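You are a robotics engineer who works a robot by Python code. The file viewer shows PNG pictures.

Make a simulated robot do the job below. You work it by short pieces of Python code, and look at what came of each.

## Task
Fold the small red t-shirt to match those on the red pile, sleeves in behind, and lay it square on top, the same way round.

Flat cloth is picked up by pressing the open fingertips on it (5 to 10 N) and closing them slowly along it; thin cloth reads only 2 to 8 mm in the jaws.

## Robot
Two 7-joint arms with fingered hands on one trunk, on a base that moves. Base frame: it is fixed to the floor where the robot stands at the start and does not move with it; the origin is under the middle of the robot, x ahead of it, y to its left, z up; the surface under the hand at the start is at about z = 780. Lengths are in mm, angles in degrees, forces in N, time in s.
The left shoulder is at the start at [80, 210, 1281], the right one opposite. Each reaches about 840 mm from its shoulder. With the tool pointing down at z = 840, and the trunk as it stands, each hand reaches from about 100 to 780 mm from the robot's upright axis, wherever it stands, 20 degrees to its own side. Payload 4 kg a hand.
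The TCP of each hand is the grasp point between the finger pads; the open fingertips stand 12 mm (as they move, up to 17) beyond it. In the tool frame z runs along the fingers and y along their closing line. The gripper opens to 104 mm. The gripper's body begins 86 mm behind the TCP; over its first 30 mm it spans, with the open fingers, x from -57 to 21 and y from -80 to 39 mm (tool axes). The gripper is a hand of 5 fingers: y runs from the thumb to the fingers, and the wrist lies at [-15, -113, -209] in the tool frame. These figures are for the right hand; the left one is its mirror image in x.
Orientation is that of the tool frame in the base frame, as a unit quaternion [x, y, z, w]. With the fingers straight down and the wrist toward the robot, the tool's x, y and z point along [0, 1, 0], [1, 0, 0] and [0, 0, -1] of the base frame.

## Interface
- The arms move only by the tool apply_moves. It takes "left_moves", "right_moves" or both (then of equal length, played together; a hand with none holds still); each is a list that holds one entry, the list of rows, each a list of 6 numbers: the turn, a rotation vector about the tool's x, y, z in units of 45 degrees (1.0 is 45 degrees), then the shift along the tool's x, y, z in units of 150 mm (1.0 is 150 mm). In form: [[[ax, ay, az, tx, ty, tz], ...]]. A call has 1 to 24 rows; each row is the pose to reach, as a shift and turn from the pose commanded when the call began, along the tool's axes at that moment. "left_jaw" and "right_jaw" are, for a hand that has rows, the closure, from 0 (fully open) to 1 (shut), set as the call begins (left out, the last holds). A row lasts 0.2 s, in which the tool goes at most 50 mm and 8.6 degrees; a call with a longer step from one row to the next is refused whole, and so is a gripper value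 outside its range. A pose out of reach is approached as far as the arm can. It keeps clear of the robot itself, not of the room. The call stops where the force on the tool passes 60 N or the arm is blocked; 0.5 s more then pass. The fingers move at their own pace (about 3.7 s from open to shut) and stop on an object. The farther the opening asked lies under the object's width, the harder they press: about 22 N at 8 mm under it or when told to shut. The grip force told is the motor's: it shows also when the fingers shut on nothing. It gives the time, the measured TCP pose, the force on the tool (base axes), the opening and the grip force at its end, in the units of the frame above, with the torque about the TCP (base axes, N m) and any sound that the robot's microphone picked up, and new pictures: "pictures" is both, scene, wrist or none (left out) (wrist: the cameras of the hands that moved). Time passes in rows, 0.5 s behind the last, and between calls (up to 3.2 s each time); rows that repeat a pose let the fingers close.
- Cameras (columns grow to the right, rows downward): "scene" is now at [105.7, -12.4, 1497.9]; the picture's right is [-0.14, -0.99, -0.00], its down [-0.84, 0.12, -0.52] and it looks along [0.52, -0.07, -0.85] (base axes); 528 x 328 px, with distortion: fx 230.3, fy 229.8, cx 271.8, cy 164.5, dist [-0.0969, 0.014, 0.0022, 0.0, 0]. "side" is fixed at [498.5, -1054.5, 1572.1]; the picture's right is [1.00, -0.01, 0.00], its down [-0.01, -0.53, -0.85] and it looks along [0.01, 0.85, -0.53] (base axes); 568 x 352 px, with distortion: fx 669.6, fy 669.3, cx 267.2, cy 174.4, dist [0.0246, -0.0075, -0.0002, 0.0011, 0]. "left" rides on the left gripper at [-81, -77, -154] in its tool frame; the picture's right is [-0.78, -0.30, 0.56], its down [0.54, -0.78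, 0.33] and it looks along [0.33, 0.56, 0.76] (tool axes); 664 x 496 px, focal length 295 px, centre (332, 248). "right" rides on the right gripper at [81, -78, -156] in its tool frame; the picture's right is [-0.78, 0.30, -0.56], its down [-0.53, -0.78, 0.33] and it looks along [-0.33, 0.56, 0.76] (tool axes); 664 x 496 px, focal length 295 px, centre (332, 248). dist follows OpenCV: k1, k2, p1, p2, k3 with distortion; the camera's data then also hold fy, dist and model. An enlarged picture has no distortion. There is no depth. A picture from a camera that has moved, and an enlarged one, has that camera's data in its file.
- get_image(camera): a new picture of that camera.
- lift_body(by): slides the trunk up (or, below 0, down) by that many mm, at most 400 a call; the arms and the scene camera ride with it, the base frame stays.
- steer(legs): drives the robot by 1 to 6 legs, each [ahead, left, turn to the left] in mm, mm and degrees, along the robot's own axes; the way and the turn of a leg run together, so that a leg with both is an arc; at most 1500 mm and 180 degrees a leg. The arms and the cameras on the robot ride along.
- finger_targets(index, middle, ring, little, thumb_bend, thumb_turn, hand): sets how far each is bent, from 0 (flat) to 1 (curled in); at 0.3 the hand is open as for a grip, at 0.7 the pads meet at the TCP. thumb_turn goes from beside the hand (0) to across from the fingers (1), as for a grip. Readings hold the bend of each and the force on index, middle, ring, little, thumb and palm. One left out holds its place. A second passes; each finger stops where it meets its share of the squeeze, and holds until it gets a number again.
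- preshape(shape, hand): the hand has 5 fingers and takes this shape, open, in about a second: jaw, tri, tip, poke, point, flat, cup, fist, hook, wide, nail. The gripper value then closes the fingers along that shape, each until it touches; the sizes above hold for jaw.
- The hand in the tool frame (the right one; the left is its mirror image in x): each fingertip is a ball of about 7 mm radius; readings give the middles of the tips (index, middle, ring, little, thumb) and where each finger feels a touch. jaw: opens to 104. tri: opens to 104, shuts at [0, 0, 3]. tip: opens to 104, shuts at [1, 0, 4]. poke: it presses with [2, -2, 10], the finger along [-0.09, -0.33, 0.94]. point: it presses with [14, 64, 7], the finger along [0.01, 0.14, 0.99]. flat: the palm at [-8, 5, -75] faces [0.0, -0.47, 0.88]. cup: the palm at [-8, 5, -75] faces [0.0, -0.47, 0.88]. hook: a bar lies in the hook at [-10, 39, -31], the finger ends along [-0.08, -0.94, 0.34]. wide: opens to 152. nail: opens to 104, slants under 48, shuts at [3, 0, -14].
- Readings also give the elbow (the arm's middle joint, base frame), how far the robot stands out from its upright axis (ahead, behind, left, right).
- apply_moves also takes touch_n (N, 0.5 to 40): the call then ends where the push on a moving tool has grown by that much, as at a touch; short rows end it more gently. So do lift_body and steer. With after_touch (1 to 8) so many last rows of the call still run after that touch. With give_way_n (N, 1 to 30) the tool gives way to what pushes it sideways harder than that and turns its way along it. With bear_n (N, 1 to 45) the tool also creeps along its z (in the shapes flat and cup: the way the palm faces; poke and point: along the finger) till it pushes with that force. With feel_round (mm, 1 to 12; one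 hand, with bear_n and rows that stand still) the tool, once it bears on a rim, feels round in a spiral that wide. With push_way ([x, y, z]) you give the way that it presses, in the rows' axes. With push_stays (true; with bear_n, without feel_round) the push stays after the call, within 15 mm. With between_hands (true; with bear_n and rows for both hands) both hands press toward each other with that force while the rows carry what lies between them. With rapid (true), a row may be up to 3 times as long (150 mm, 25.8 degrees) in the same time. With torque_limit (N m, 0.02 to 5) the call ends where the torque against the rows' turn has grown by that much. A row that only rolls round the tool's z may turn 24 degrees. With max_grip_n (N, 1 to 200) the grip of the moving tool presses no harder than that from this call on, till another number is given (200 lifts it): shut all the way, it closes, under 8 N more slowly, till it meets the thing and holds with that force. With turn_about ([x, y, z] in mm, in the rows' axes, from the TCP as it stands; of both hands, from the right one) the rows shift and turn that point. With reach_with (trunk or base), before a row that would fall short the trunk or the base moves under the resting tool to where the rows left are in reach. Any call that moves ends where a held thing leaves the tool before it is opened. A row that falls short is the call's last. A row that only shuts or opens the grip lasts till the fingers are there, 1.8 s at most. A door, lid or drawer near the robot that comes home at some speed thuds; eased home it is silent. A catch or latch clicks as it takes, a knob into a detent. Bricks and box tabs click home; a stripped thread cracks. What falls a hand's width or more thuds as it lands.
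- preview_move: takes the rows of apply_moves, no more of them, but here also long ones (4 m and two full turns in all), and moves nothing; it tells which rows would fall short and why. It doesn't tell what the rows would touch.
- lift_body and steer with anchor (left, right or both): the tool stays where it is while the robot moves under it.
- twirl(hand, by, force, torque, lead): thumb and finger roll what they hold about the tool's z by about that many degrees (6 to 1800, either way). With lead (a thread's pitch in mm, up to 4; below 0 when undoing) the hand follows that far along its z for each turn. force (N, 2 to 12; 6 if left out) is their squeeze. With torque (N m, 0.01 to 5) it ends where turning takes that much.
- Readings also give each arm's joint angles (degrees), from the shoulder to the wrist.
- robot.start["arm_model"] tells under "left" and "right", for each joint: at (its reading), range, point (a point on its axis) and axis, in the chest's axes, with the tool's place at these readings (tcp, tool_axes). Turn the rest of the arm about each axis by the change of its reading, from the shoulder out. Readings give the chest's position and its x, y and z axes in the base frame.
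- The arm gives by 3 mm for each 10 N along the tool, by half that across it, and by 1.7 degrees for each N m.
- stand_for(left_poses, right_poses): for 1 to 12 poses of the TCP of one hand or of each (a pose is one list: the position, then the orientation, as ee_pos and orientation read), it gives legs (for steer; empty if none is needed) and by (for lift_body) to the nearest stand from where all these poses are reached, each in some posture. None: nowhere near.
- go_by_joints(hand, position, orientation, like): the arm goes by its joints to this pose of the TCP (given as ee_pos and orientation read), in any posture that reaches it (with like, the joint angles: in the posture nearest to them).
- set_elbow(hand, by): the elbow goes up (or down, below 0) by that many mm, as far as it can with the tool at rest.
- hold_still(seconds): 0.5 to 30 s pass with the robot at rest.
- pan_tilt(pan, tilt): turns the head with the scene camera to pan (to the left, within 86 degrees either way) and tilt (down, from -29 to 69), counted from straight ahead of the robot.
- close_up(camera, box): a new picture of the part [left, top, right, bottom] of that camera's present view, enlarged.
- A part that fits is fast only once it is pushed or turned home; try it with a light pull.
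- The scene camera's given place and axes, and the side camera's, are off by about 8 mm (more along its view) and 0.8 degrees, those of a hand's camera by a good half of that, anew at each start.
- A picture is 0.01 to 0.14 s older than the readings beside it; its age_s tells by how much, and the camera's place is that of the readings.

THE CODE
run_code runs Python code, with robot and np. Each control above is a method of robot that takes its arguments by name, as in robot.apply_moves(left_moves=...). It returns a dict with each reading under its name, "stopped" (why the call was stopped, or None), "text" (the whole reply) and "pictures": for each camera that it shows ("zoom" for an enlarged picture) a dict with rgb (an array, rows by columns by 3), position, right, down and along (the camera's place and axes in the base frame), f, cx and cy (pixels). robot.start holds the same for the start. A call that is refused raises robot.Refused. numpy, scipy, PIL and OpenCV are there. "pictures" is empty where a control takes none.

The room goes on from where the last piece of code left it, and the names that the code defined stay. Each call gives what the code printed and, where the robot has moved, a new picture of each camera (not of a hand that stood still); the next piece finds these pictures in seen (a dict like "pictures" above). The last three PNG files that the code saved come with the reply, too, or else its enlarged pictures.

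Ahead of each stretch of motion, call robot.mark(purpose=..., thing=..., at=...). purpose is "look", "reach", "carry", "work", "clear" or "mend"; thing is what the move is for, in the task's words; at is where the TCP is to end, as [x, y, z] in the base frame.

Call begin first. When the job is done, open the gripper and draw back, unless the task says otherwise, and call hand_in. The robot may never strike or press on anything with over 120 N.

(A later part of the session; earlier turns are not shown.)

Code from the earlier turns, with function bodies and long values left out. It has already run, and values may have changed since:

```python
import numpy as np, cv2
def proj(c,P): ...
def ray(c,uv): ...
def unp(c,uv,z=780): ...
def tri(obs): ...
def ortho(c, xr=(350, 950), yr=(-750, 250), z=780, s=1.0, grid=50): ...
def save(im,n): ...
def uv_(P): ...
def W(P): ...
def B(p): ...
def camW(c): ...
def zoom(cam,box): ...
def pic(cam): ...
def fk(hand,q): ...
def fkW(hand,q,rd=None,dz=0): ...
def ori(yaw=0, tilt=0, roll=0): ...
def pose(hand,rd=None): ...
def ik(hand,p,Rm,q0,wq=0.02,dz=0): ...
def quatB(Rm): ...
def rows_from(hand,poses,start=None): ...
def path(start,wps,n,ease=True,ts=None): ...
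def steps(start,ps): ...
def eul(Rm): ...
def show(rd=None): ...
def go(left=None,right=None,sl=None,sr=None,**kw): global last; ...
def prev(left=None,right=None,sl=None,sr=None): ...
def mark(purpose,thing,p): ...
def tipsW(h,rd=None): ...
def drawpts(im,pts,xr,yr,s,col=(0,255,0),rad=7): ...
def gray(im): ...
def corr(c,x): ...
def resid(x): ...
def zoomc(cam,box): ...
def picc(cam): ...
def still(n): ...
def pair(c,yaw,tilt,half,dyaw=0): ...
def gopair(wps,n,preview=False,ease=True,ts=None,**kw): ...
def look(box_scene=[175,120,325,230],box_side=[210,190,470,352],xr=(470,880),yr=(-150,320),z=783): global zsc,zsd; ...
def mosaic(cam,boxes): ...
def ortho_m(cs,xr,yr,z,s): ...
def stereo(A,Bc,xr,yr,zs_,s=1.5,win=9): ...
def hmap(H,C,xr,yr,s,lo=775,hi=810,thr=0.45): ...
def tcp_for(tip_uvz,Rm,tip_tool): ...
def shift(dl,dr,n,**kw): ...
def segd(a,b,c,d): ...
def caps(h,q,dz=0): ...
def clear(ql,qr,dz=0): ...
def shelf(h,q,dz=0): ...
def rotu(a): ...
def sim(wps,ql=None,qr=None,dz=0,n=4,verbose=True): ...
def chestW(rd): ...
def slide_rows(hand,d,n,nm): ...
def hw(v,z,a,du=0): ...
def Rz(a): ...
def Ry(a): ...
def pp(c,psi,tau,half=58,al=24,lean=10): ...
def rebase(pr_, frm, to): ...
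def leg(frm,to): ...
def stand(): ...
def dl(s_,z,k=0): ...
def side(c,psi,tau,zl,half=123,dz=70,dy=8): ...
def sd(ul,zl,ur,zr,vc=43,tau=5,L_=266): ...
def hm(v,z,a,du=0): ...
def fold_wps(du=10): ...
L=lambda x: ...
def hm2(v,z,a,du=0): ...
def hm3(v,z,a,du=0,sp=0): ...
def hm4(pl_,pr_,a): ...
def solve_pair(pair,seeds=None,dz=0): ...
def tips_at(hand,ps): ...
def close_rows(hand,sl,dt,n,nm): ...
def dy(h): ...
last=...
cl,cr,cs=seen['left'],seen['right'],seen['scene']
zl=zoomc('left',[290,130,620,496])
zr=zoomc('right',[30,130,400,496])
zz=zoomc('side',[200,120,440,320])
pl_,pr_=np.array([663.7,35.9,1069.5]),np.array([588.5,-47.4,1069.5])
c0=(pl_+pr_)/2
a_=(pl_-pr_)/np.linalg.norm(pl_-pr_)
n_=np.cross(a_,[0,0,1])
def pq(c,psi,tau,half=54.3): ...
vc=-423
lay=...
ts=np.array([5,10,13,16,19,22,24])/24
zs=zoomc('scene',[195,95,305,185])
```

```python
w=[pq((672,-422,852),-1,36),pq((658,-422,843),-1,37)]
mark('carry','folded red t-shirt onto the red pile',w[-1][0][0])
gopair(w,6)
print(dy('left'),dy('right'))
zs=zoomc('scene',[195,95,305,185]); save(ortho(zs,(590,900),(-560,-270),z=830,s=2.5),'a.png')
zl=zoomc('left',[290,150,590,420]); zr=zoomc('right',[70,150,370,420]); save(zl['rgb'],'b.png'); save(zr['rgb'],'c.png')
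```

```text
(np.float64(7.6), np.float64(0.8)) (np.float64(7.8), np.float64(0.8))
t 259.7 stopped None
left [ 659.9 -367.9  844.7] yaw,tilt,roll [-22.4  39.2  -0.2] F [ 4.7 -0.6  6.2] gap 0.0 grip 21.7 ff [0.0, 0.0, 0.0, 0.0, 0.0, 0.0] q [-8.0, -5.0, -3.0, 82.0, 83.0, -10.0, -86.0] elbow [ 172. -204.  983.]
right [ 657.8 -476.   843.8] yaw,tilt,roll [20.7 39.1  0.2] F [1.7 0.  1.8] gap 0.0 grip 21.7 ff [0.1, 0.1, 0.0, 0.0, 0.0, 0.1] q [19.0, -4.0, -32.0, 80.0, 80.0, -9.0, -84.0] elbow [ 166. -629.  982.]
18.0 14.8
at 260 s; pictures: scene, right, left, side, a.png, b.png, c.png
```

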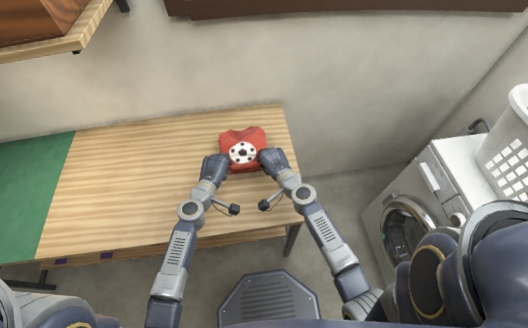

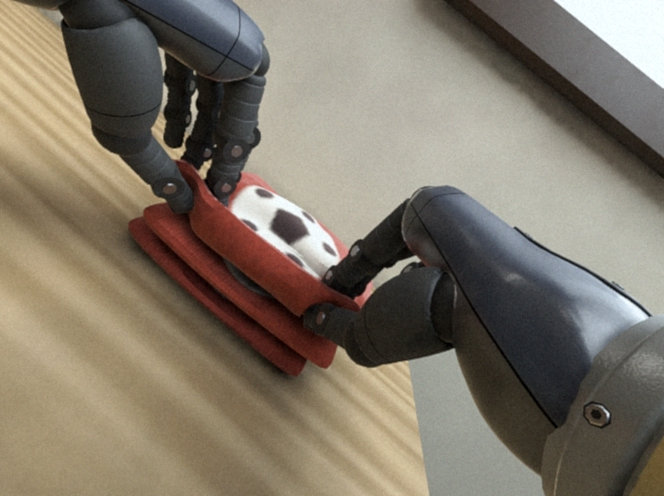

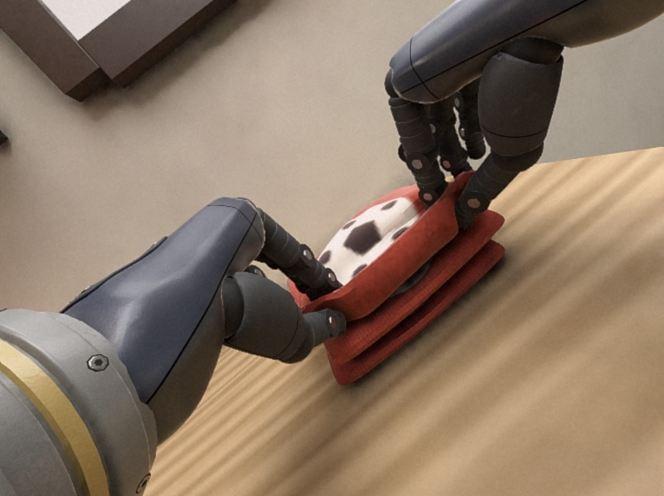

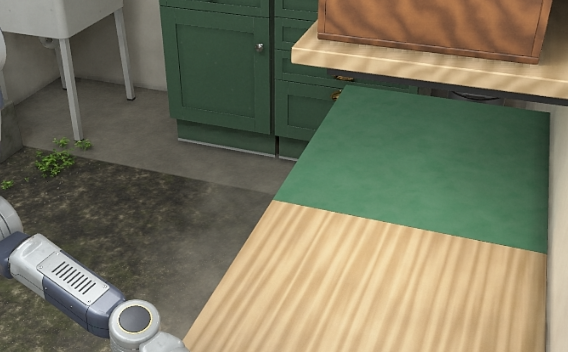

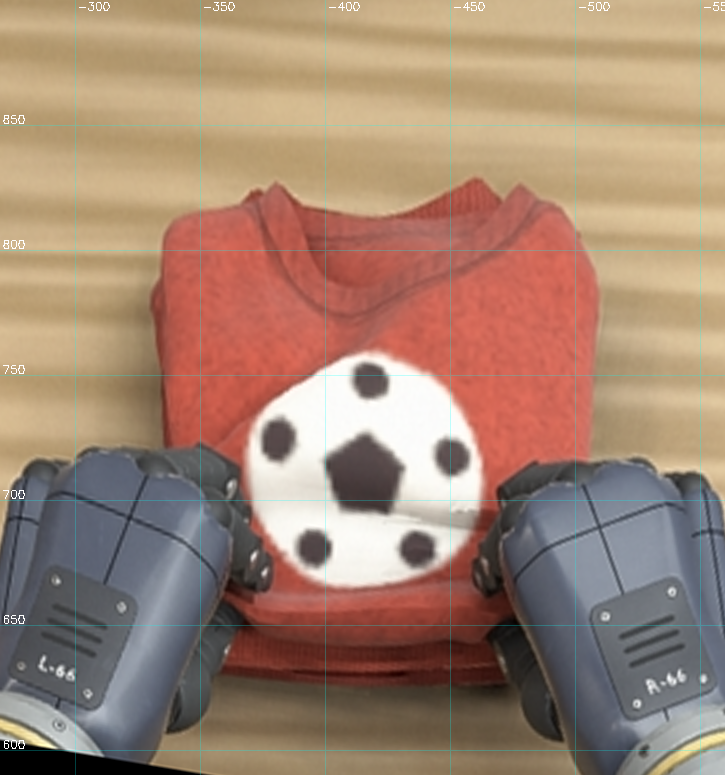

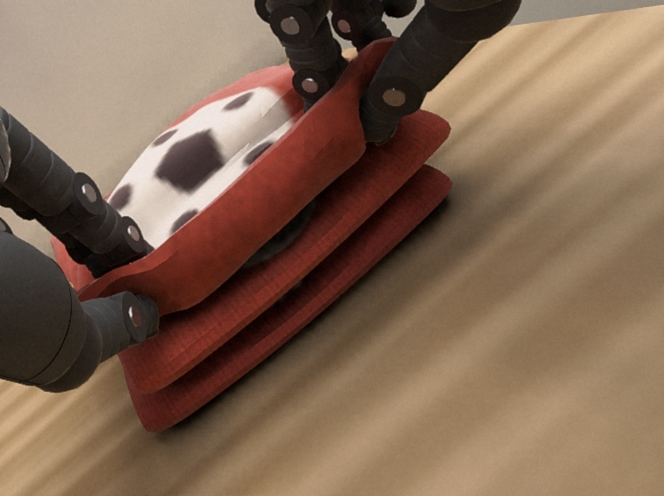

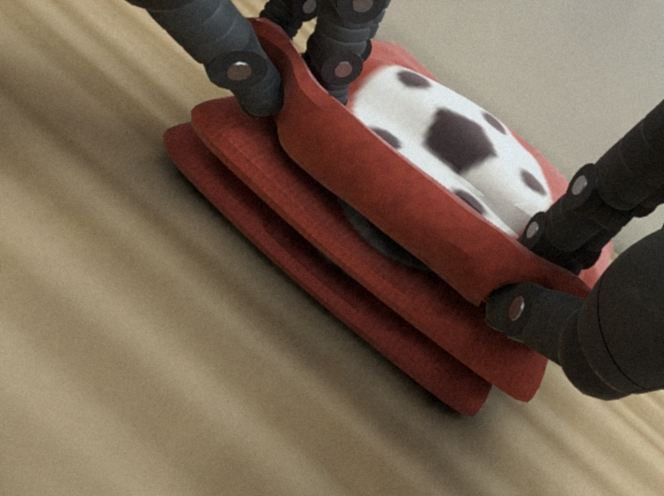

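```python
mark('clear','folded red t-shirt',(600,-350,895))
w0=[pq((663,-422,849),-1,37,55)]
gopair(w0,5,left_jaw=0.68,right_jaw=0.68)
w=[pq((640,-422,858),-1,33,57),pq((600,-422,895),-1,20,68)]
sim(w,n=4)
gopair(w,9)
zs=zoomc('scene',[195,95,305,185]); save(ortho(zs,(590,900),(-560,-270),z=830,s=2.5),'a.png')
zl=zoomc('left',[290,100,590,370]); zr=zoomc('right',[70,100,370,370]); save(zl['rgb'],'b.png'); save(zr['rgb'],'c.png')
```

```text
(np.float64(1.5), np.float64(0.1)) (np.float64(1.7), np.float64(0.0))
t 261.7 stopped None
left [ 662.8 -366.9  846.6] yaw,tilt,roll [-22.5  38.8   0.3] F [-0.2 -1.4  2. ] gap 33.7 grip 0.0 ff [0.0, 0.1, 0.1, 0.1, 1.2, 0.0] q [-8.0, -4.0, -3.0, 82.0, 77.0, -10.0, -80.0] elbow [ 174. -205.  983.]
right [ 662.4 -476.7  848.5] yaw,tilt,roll [20.8 39.1  0.2] F [-2.7 -0.1 -3.6] gap 33.3 grip 0.1 ff [0.0, 0.1, 0.1, 0.0, 0.1, 0.0] q [20.0, -3.0, -33.0, 81.0, 73.0, -9.0, -76.0] elbow [ 169. -631.  982.]
L [ -1  -8  -9  89  47 -15 -49] 0 R [ 28  -8 -38  88  46 -15 -51] 0 clear (30, 'cam', 'cam') shelf 344 452
L [  7 -10 -14 106  21 -39 -20] 0 R [ 37 -12 -44 104  20 -40 -25] 0 clear (38, 'cam', 'cam') shelf 286 415
(np.float64(11.0), np.float64(2.4)) (np.float64(11.0), np.float64(2.4))
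t 264.2 stopped None
left [ 600.8 -353.3  894.8] yaw,tilt,roll [-21.7  23.4  -6.7] F [ 2.  -1.2  0.2] gap 35.5 grip 0.1 ff [0.0, 0.0, 0.0, 0.1, 0.0, 0.0] q [6.0, -10.0, -13.0, 106.0, 22.0, -39.0, -20.0] elbow [ 144. -214.  988.]
right [ 598.9 -490.4  895.2] yaw,tilt,roll [19.2 23.2  6.1] F [-1.1  0.3 -2.4] gap 33.3 grip 0.0 ff [0.2, 0.0, 0.0, 0.1, 0.0, 0.1] q [41.0, -13.0, -46.0, 105.0, 18.0, -41.0, -25.0] elbow [ 135. -590.  990.]
at 264 s; pictures: scene, right, left, side, a.png, b.png, c.png
```

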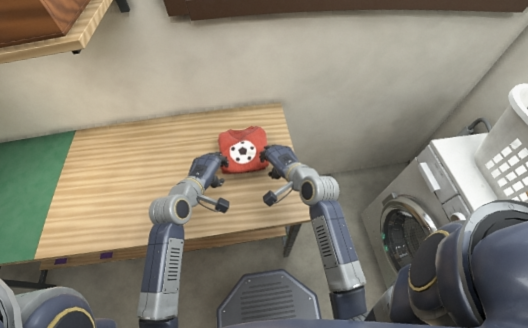

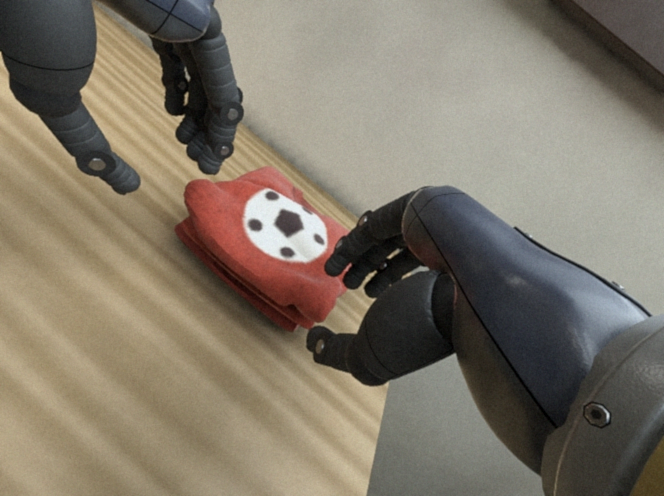

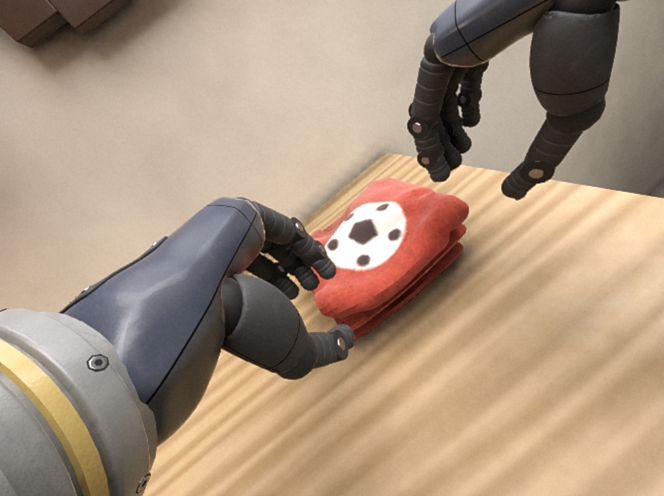

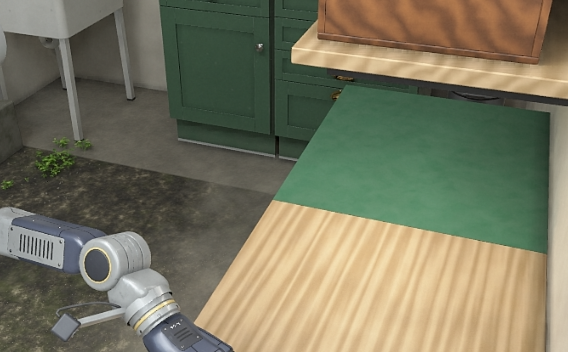

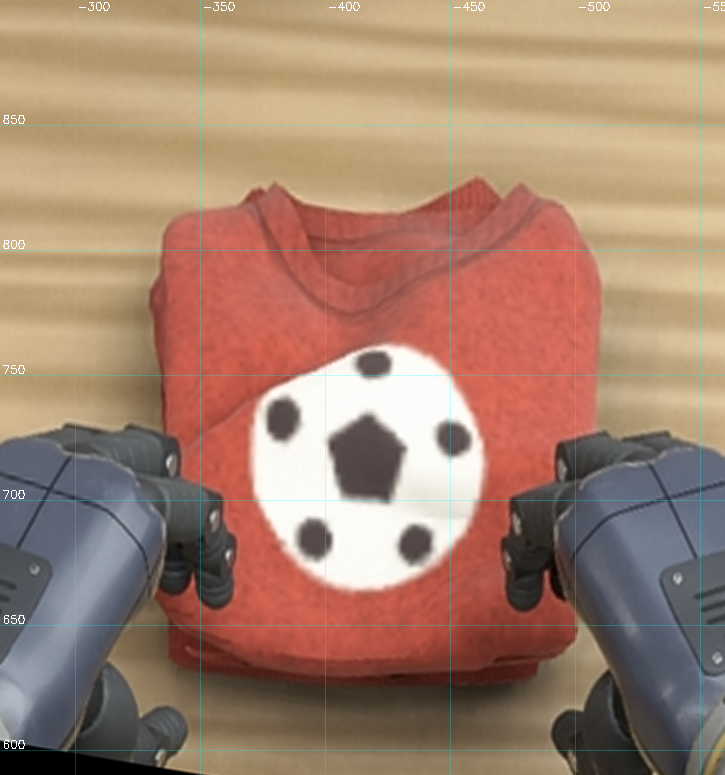

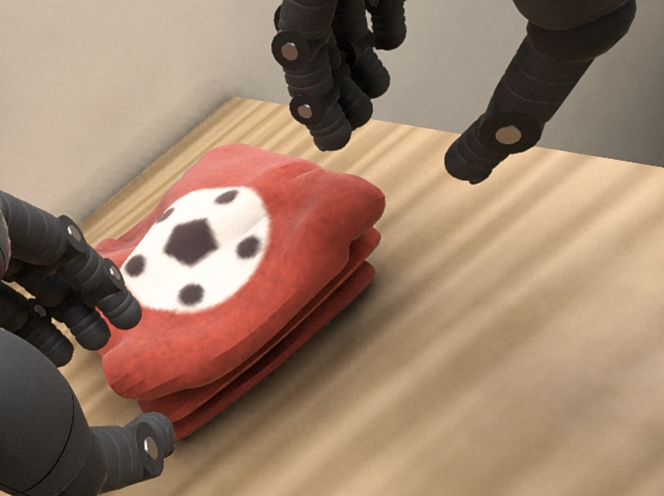

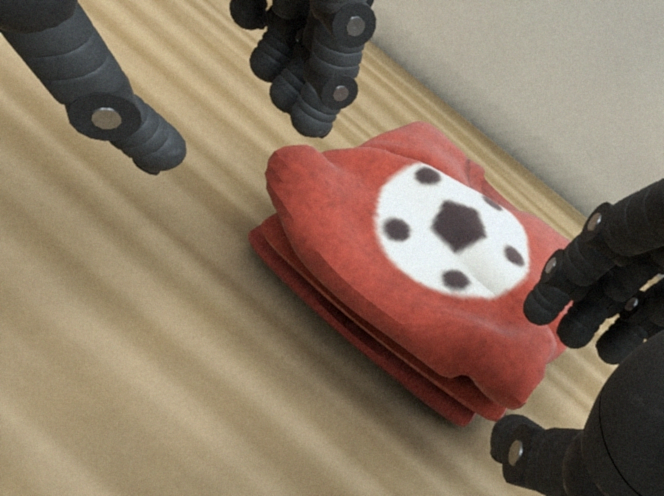

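```python
def o2uv(px,py): # from the last ortho picture to a pixel of zs
    return proj(zs,np.array([900-py/2.5,-270-px/2.5,830.]))
F=dict(centre=((367,458),(191,241),(460,226)),top=((373,364),(166,215),(493,201)),left=((283,418),(135,265),(428,175)),right=((454,438),(227,197),(513,255)),botL=((314,539),(191,294),(397,229)),botR=((415,544),(249,246),(455,278)))
for k,(s_,l_,r_) in F.items():
    P,e=tri([(zs,o2uv(*s_)),(zl,l_),(zr,r_)]); print(k,np.round(P),e)
print('cornerL',tri([(zs,o2uv(165,610)),(zl,(112,385)),(zr,(275,155))]))
```

```text
centre [ 699. -418.  855.] [array([ 0.3, -0. ]), array([0.3, 0.7]), array([ 0.3, -0.7])]
top [ 729. -420.  863.] [array([0.1, 0.1]), array([-0.8, -0.4]), array([-0.1,  0.7])]
left [ 710. -386.  861.] [array([-0.1,  0.1]), array([0.3, 0.5]), array([ 0.7, -0.3])]
right [ 703. -450.  859.] [array([-0.6,  0.2]), array([0.2, 0.2]), array([1.2, 0.4])]
botL [ 674. -397.  846.] [array([ 0.2, -0. ]), array([0.5, 0.8]), array([ 0.5, -0.8])]
botR [ 670. -436.  848.] [array([0. , 0.2]), array([0. , 0.6]), array([ 1. , -0.3])]
cornerL (array([ 641.20760472, -340.10120079,  858.45723144]), [array([-0.3, -2.7]), array([6.4, 0.5]), array([-5. , -3.4])])
at 264 s; pictures: none, as the robot has not moved
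```

```python
zl2=zoomc('left',[310,160,480,330]); zr2=zoomc('right',[170,160,370,340]); zs2=zoomc('scene',[212,118,278,182])
xr,yr=(620,860),(-530,-310)
H1,C1=stereo([zs2],[zl2],xr,yr,np.arange(805,880,1.5)); H2,C2=stereo([zs2],[zr2],xr,yr,np.arange(805,880,1.5))
H=np.where(C1>C2,H1,H2); C=np.maximum(C1,C2)
im=hmap(H,C,xr,yr,1.5,815,870,0.4); save(cv2.resize(im,None,fx=1.8,fy=1.8,interpolation=cv2.INTER_LINEAR),'a.png')
save(zs2['rgb'],'b.png'); save(zl2['rgb'],'c.png')
```

```text
at 264 s; pictures: a.png, b.png, c.png
```

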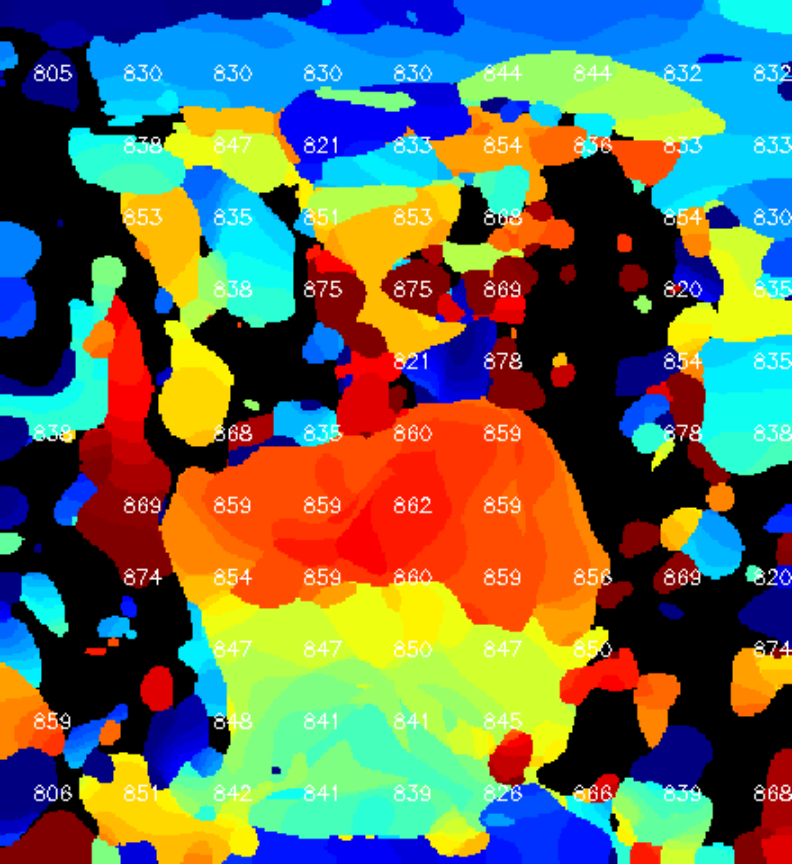

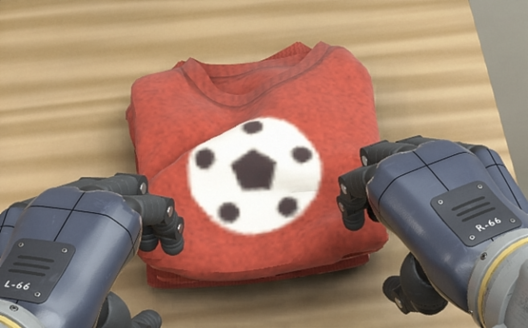

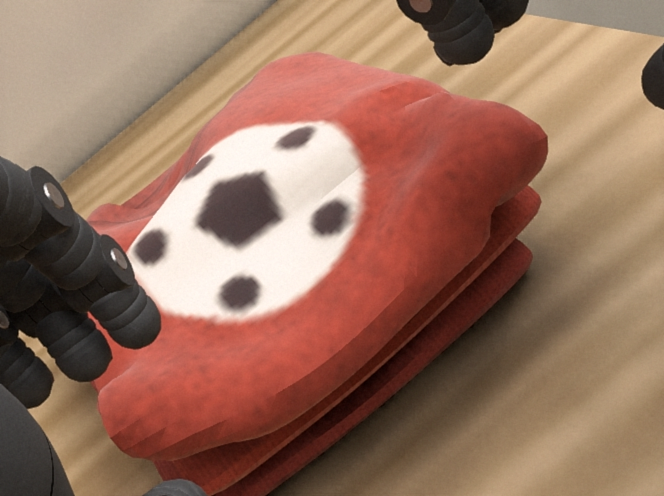

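```python
w=[pq((660,-421,912),0,10,62),pq((728,-420,912),0,-2,56)]
sim(w,n=3)
mark('reach','folded red t-shirt, to smooth it',w[-1][0][0])
gopair(w,9,left_jaw=0.32,right_jaw=0.32)
cl=picc('left'); cr=picc('right'); zs2=zoomc('scene',[212,118,278,182])
xr,yr=(620,860),(-530,-310)
H,C=stereo([cl],[cr],xr,yr,np.arange(805,880,1.5))
im=hmap(H,C,xr,yr,1.5,815,870,0.4); save(cv2.resize(im,None,fx=1.8,fy=1.8,interpolation=cv2.INTER_LINEAR),'a.png')
save(ortho(cl,xr,yr,z=845,s=3.6),'b.png'); save(ortho(cr,xr,yr,z=845,s=3.6),'c.png')
print(np.round(tipsW('left')));print(np.round(tipsW('right')))
```

```text
L [  4  10 -14  97  17 -57  -5] 0 R [ 30  17 -50  94  20 -54   4] 0 clear (43, 'cam', 'cam') shelf 209 353
L [  2  31 -13  75  21 -66  -1] 0 R [ 17  39 -45  71  33 -60  11] 0 clear (31, 'cam', 'cam') shelf 163 315
(np.float64(17.7), np.float64(3.1)) (np.float64(18.0), np.float64(3.1))
t 266.6 stopped None
left [ 727.8 -365.5  913. ] yaw,tilt,roll [-17.4   2.  -13.2] F [ 0.9 -0.6  0.5] gap 68.2 grip 0.0 ff [0.0, 0.0, 0.0, 0.0, 0.0, 0.0] q [3.0, 30.0, -14.0, 76.0, 22.0, -67.0, -1.0] elbow [ 351. -206. 1011.]
right [ 727.6 -475.2  911.4] yaw,tilt,roll [17.5  2.2 13.7] F [-0.9 -0.   0.1] gap 70.4 grip 0.0 ff [0.1, 0.0, 0.0, 0.0, 0.0, 0.1] q [19.0, 40.0, -50.0, 72.0, 35.0, -58.0, 13.0] elbow [ 371. -712. 1043.]
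[[ 766. -385.  912.]
 [ 771. -370.  909.]
 [ 777. -352.  909.]
 [ 783. -337.  918.]
 [ 687. -353.  909.]]
[[ 766. -457.  911.]
 [ 771. -472.  906.]
 [ 777. -488.  905.]
 [ 783. -504.  916.]
 [ 685. -488.  907.]]
at 267 s; pictures: scene, right, left, side, a.png, b.png, c.png
```

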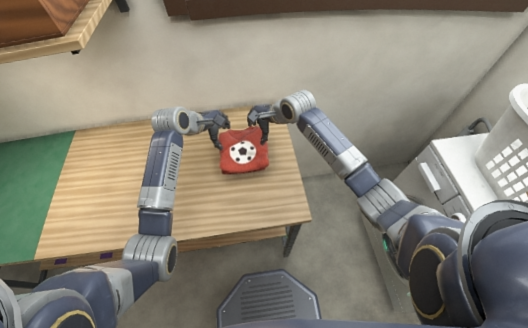

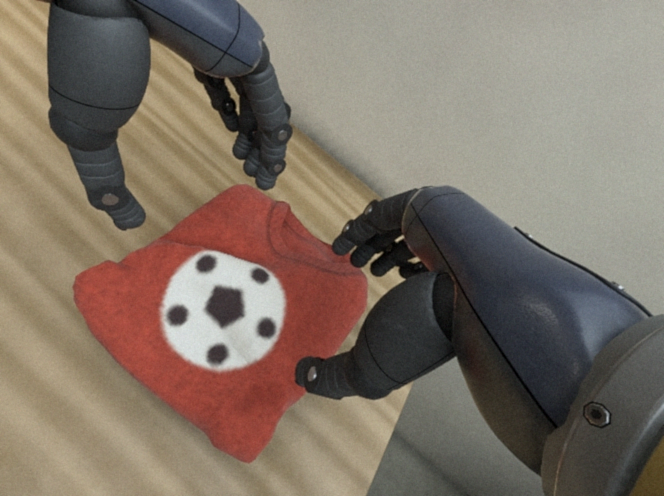

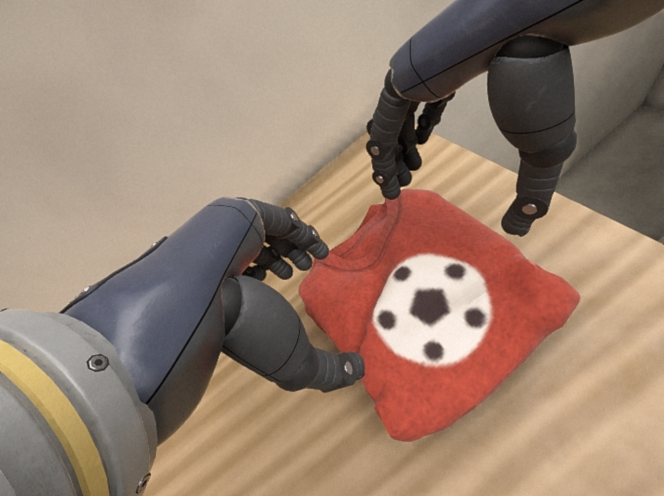

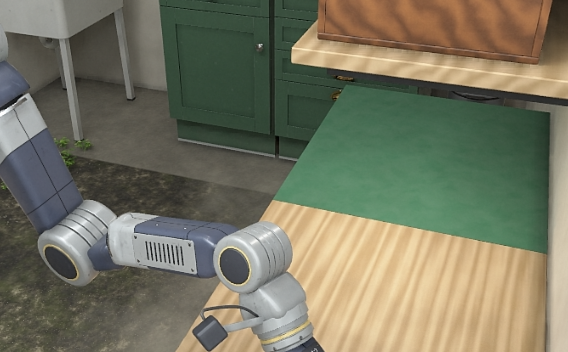

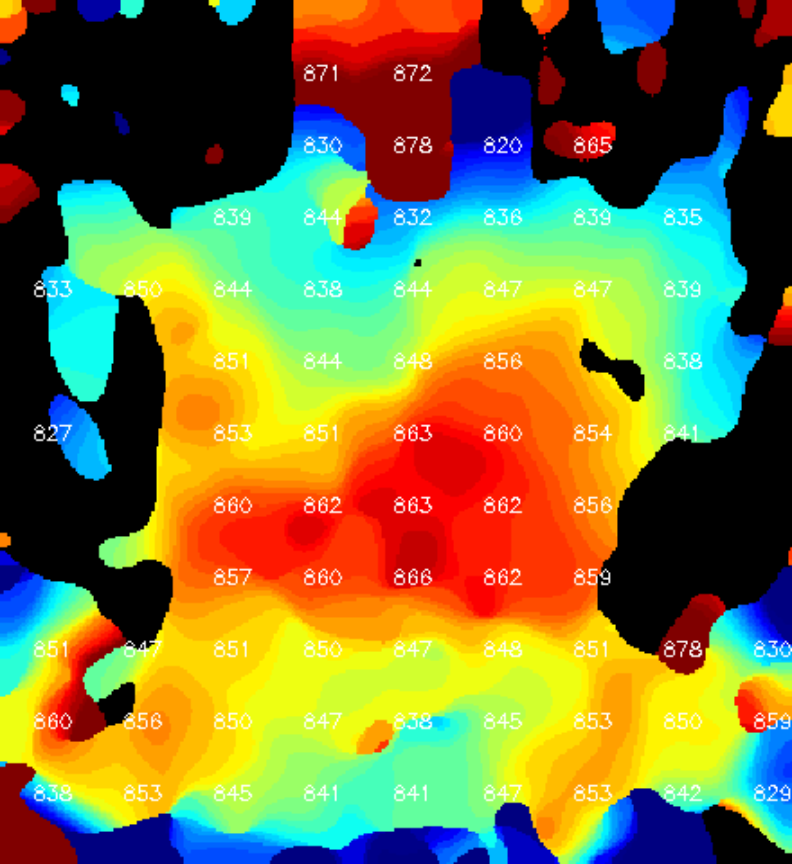

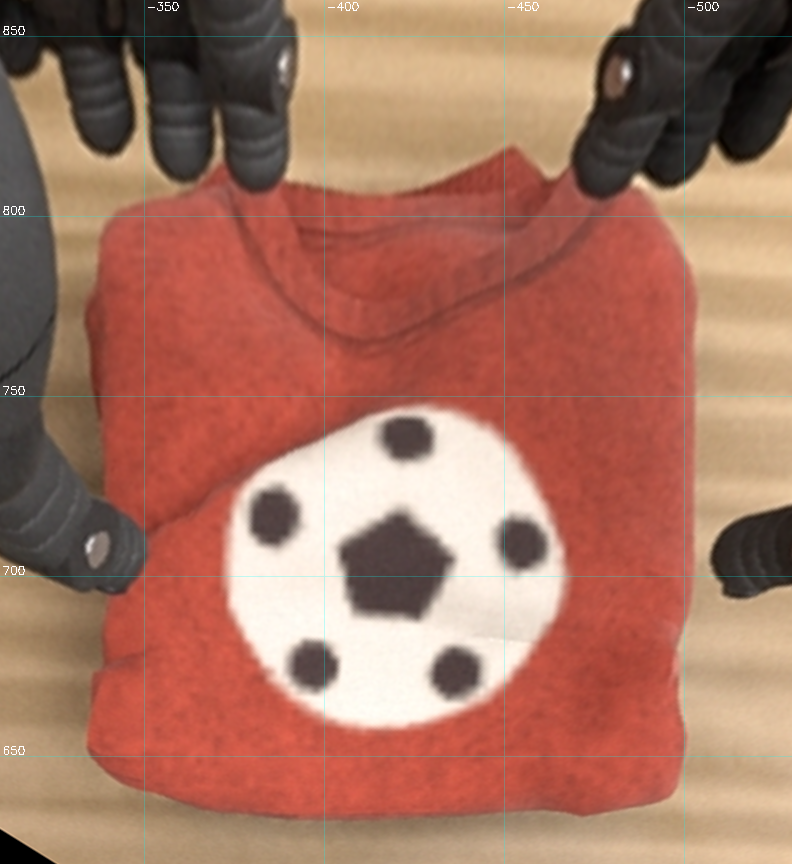

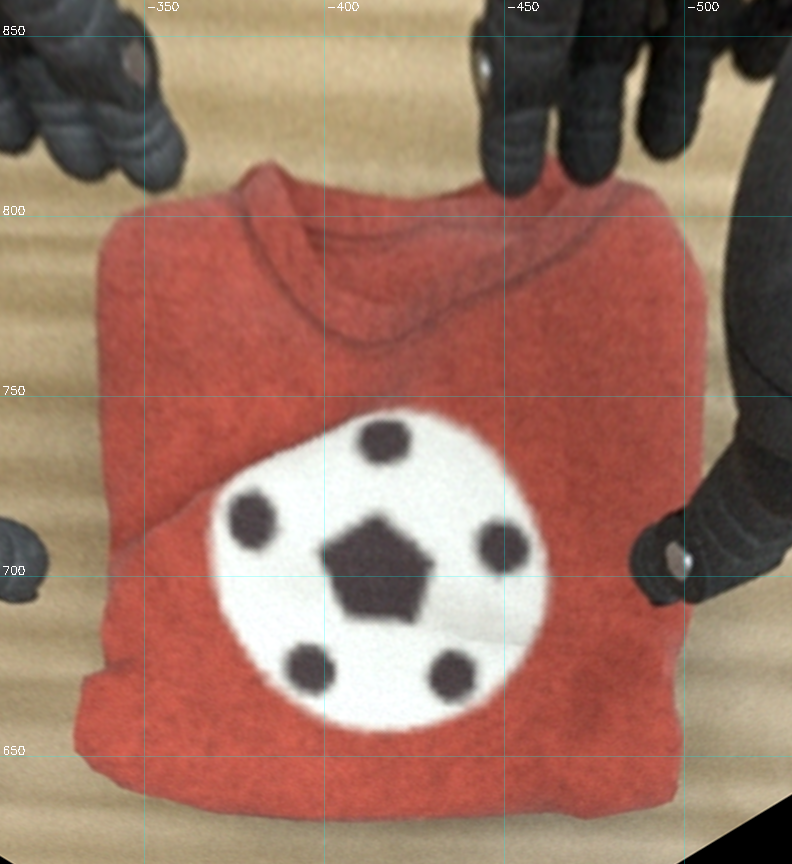

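```python
g=pq((772,-421,848),0,-8,54.5)
mark('work','folded red t-shirt, smoothing the shoulders',g[0][0])
gopair([pq((765,-421,890),0,-6,55),pq((772,-421,868),0,-8,54.5),g],11,left_jaw=0.85,right_jaw=0.85,ts=[0.55,0.8,1.0])
print(np.round(tipsW('left')));print(np.round(tipsW('right')))
xr,yr=(620,860),(-530,-310)
save(ortho(zoomc('scene',[212,118,278,182]),xr,yr,z=840,s=3.6),'a.png'); save(zoomc('left',[270,130,570,400])['rgb'],'b.png'); save(zoomc('right',[94,130,394,400])['rgb'],'c.png')
```

```text
(np.float64(10.4), np.float64(1.1)) (np.float64(10.5), np.float64(1.1))
t 269.1 stopped None
left [ 773.1 -366.4  847.4] yaw,tilt,roll [-15.5  -3.6 -14.9] F [ 1.1 -0.9  2.3] gap 16.4 grip 0.1 ff [0.0, 0.0, 0.0, 0.0, 0.0, 0.0] q [0.0, 41.0, -12.0, 49.0, 26.0, -57.0, -6.0] elbow [ 397. -214. 1040.]
right [ 772.8 -475.9  847.6] yaw,tilt,roll [15.3 -4.3 15. ] F [-1.3 -1.3  1.1] gap 15.8 grip 0.0 ff [0.0, 0.0, 0.0, 0.1, 0.0, 0.0] q [8.0, 49.0, -45.0, 44.0, 46.0, -50.0, 4.0] elbow [ 416. -683. 1072.]
[[ 786. -377.  844.]
 [ 790. -360.  840.]
 [ 794. -345.  839.]
 [ 802. -328.  848.]
 [ 758. -362.  846.]]
[[ 786. -465.  844.]
 [ 789. -481.  840.]
 [ 794. -497.  838.]
 [ 801. -515.  847.]
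 [ 757. -480.  846.]]
at 269 s; pictures: scene, right, left, side, a.png, b.png, c.png
```

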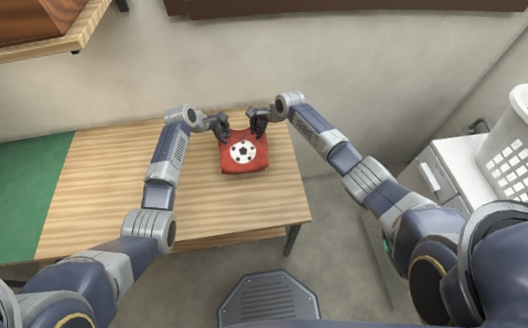

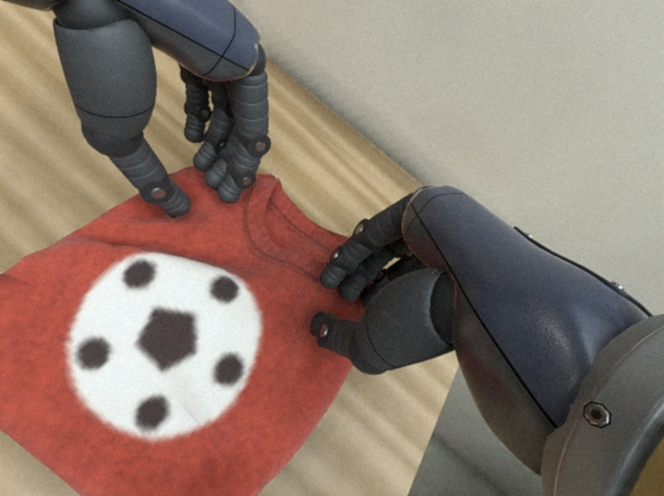

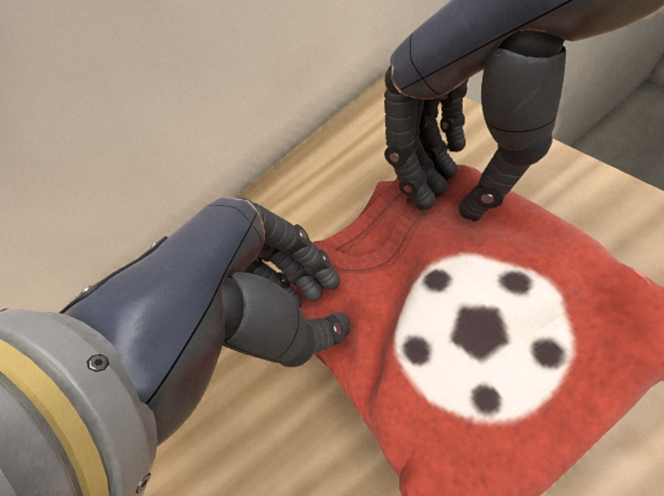

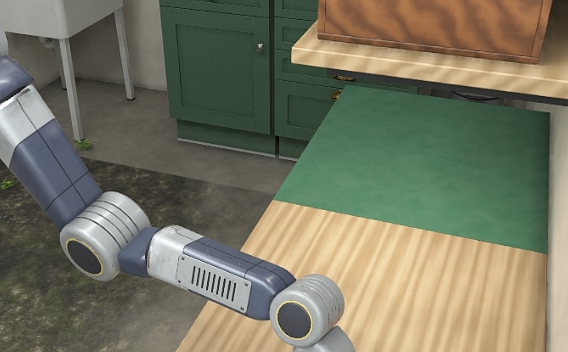

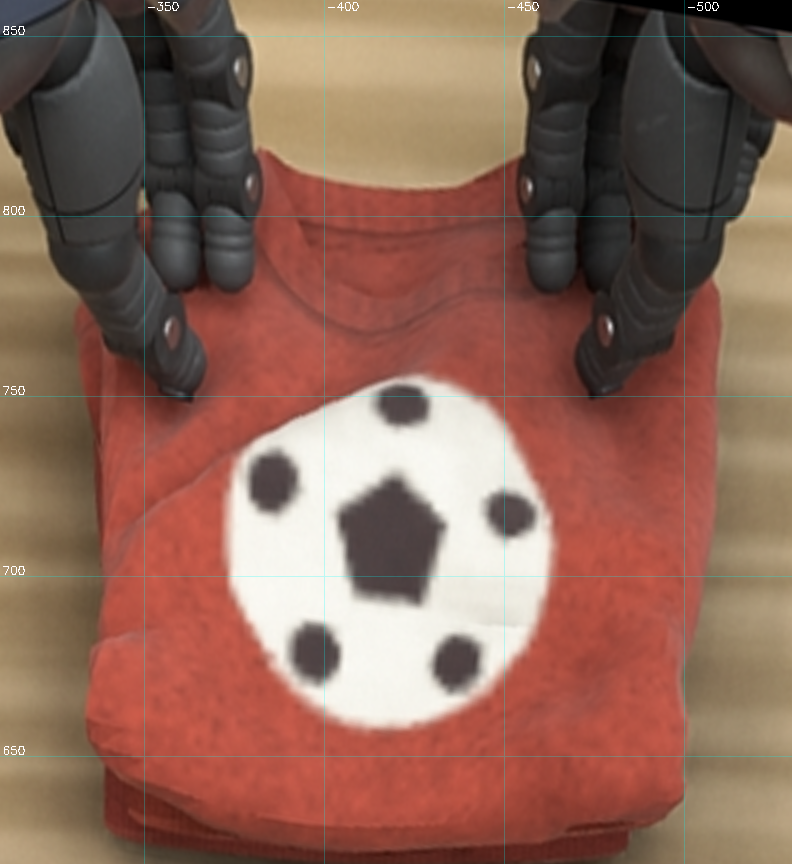

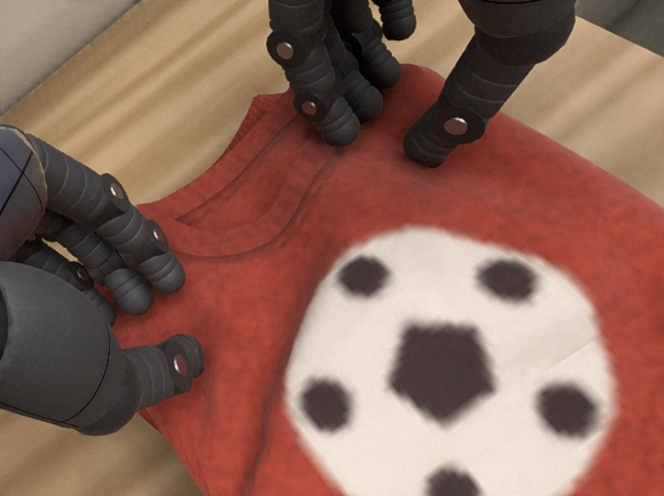

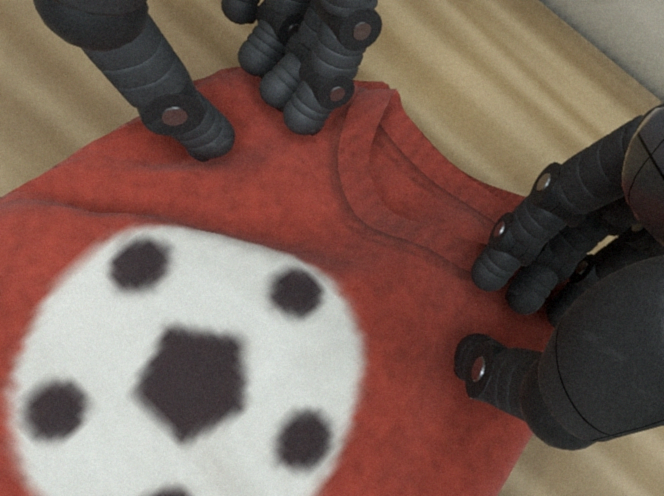

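```python
mark('work','folded red t-shirt, smoothing the shoulders',(793,-363,842))
(pl_,Rl_),(pr_,Rr_)=pose('left'),pose('right')
gopair([((pl_+[3,0,-4],Rl_),(pr_+[3,0,-4],Rr_)),((pl_+[20,3,-6],Rl_),(pr_+[17,2,-6],Rr_))],7,ts=[0.3,1.0])
print(np.round(tipsW('left')));print(np.round(tipsW('right')))
save(ortho(zoomc('scene',[212,118,278,182]),xr,yr,z=840,s=3.6),'a.png'); save(zoomc('left',[270,130,664,496])['rgb'],'b.png'); save(zoomc('right',[0,130,394,496])['rgb'],'c.png')
```

```text
(np.float64(4.4), np.float64(0.0)) (np.float64(3.5), np.float64(0.0))
t 271.1 stopped None
left [ 792.7 -363.8  842. ] yaw,tilt,roll [-15.4  -3.7 -15. ] F [-2.2  0.1  1.8] gap 16.6 grip 0.0 ff [0.1, 0.0, 0.0, 0.0, 0.0, 0.0] q [-0.0, 45.0, -11.0, 40.0, 28.0, -54.0, -9.0] elbow [ 416. -216. 1055.]
right [ 790. -474.  842.] yaw,tilt,roll [15.3 -4.3 15. ] F [-3.  -2.3 -0.4] gap 14.0 grip 0.0 ff [0.0, 0.1, 0.1, 0.0, 0.1, 0.1] q [4.0, 52.0, -44.0, 35.0, 49.0, -47.0, -0.0] elbow [ 430. -669. 1085.]
[[ 806. -375.  839.]
 [ 810. -358.  834.]
 [ 814. -343.  833.]
 [ 822. -326.  842.]
 [ 777. -360.  840.]]
[[ 803. -463.  839.]
 [ 807. -480.  834.]
 [ 811. -495.  834.]
 [ 819. -513.  842.]
 [ 774. -478.  840.]]
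at 271 s; pictures: scene, right, left, side, a.png, b.png, c.png
```

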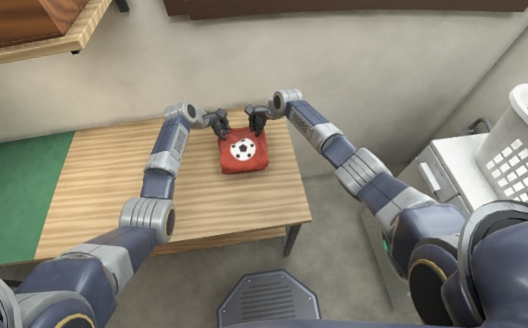

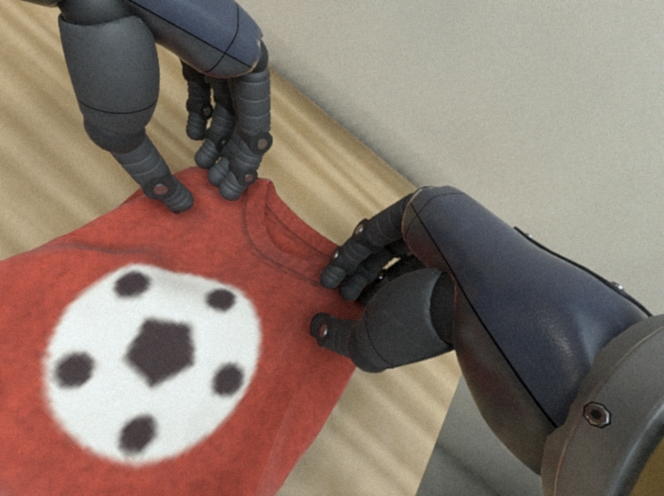

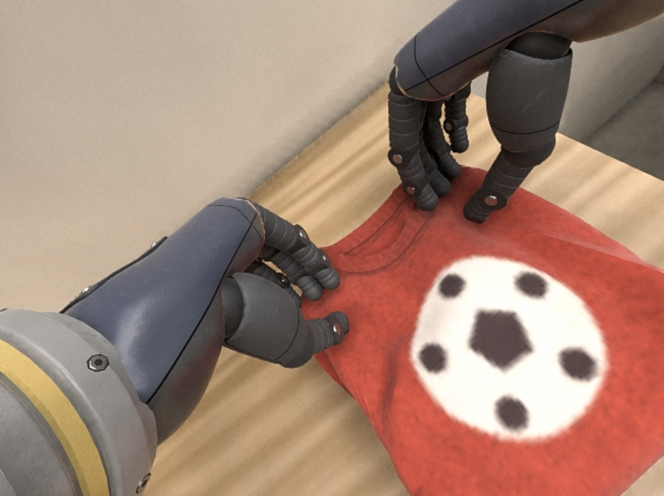

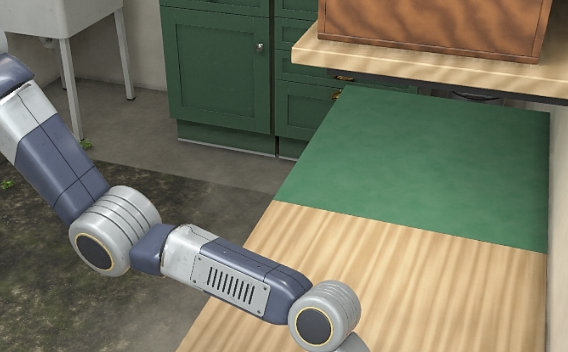

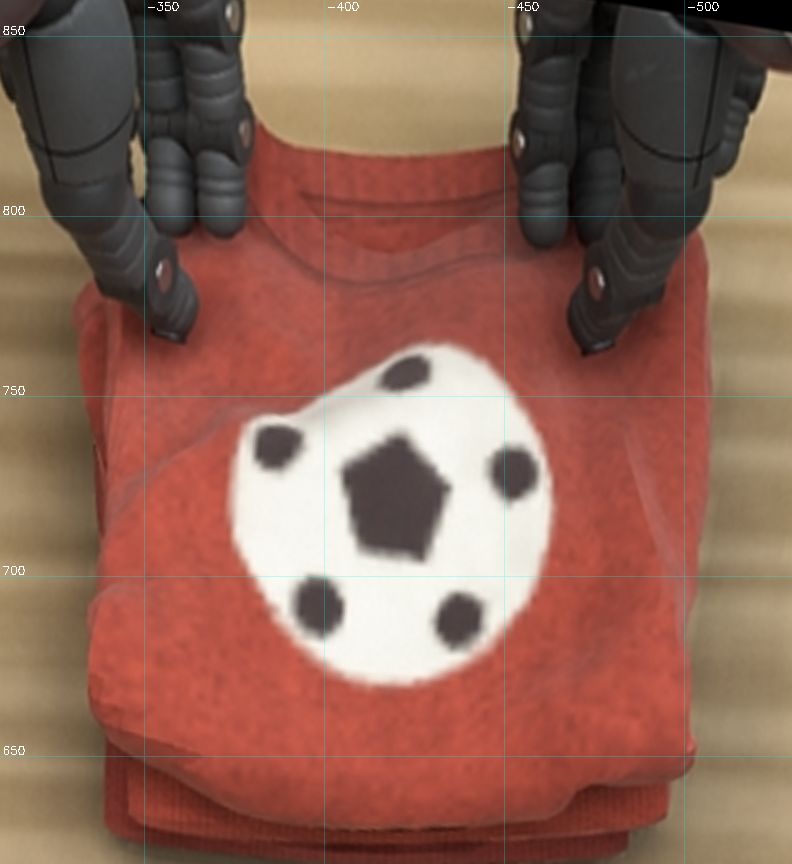

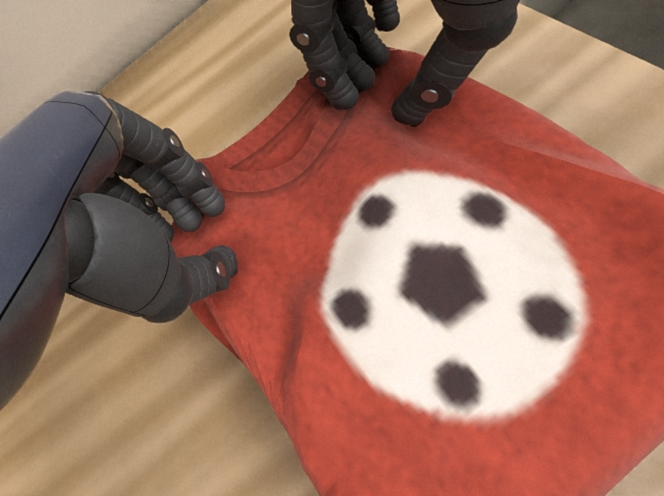

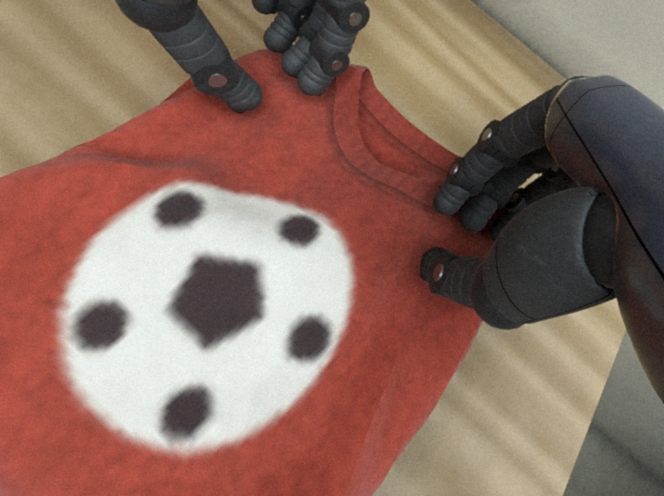

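```python
mark('clear','folded red t-shirt',(735,-360,920))
gopair([pq((792,-419,866),0,-8,55),pq((775,-419,905),0,-5,57),pq((738,-419,925),0,-2,60)],9)
cl=picc('left'); cr=picc('right'); zs2=zoomc('scene',[212,118,278,182])
H,C=stereo([cl],[cr],xr,yr,np.arange(805,880,1.5))
im=hmap(H,C,xr,yr,1.5,815,870,0.4); save(cv2.resize(im,None,fx=1.8,fy=1.8,interpolation=cv2.INTER_LINEAR),'a.png')
save(ortho(cl,xr,yr,z=840,s=3.6),'b.png'); save(ortho(zs2,xr,yr,z=835,s=3.6),'c.png')
```

```text
(np.float64(15.6), np.float64(1.4)) (np.float64(15.6), np.float64(1.3))
t 273.4 stopped None
left [ 738.4 -358.1  924.7] yaw,tilt,roll [-16.9   2.  -13.7] F [ 1.8 -0.7  0.7] gap 15.7 grip 0.1 ff [0.0, 0.0, 0.1, 0.0, 0.0, 0.0] q [3.0, 33.0, -12.0, 74.0, 22.0, -68.0, -2.0] elbow [ 363. -206. 1017.]
right [ 737.3 -478.7  924.8] yaw,tilt,roll [16.9  2.2 13.5] F [-0.4 -1.3 -1.8] gap 14.0 grip 0.0 ff [0.0, 0.0, 0.0, 0.0, 0.0, 0.0] q [19.0, 42.0, -50.0, 72.0, 36.0, -59.0, 14.0] elbow [ 380. -714. 1050.]
at 273 s; pictures: scene, right, left, side, a.png, b.png, c.png
```

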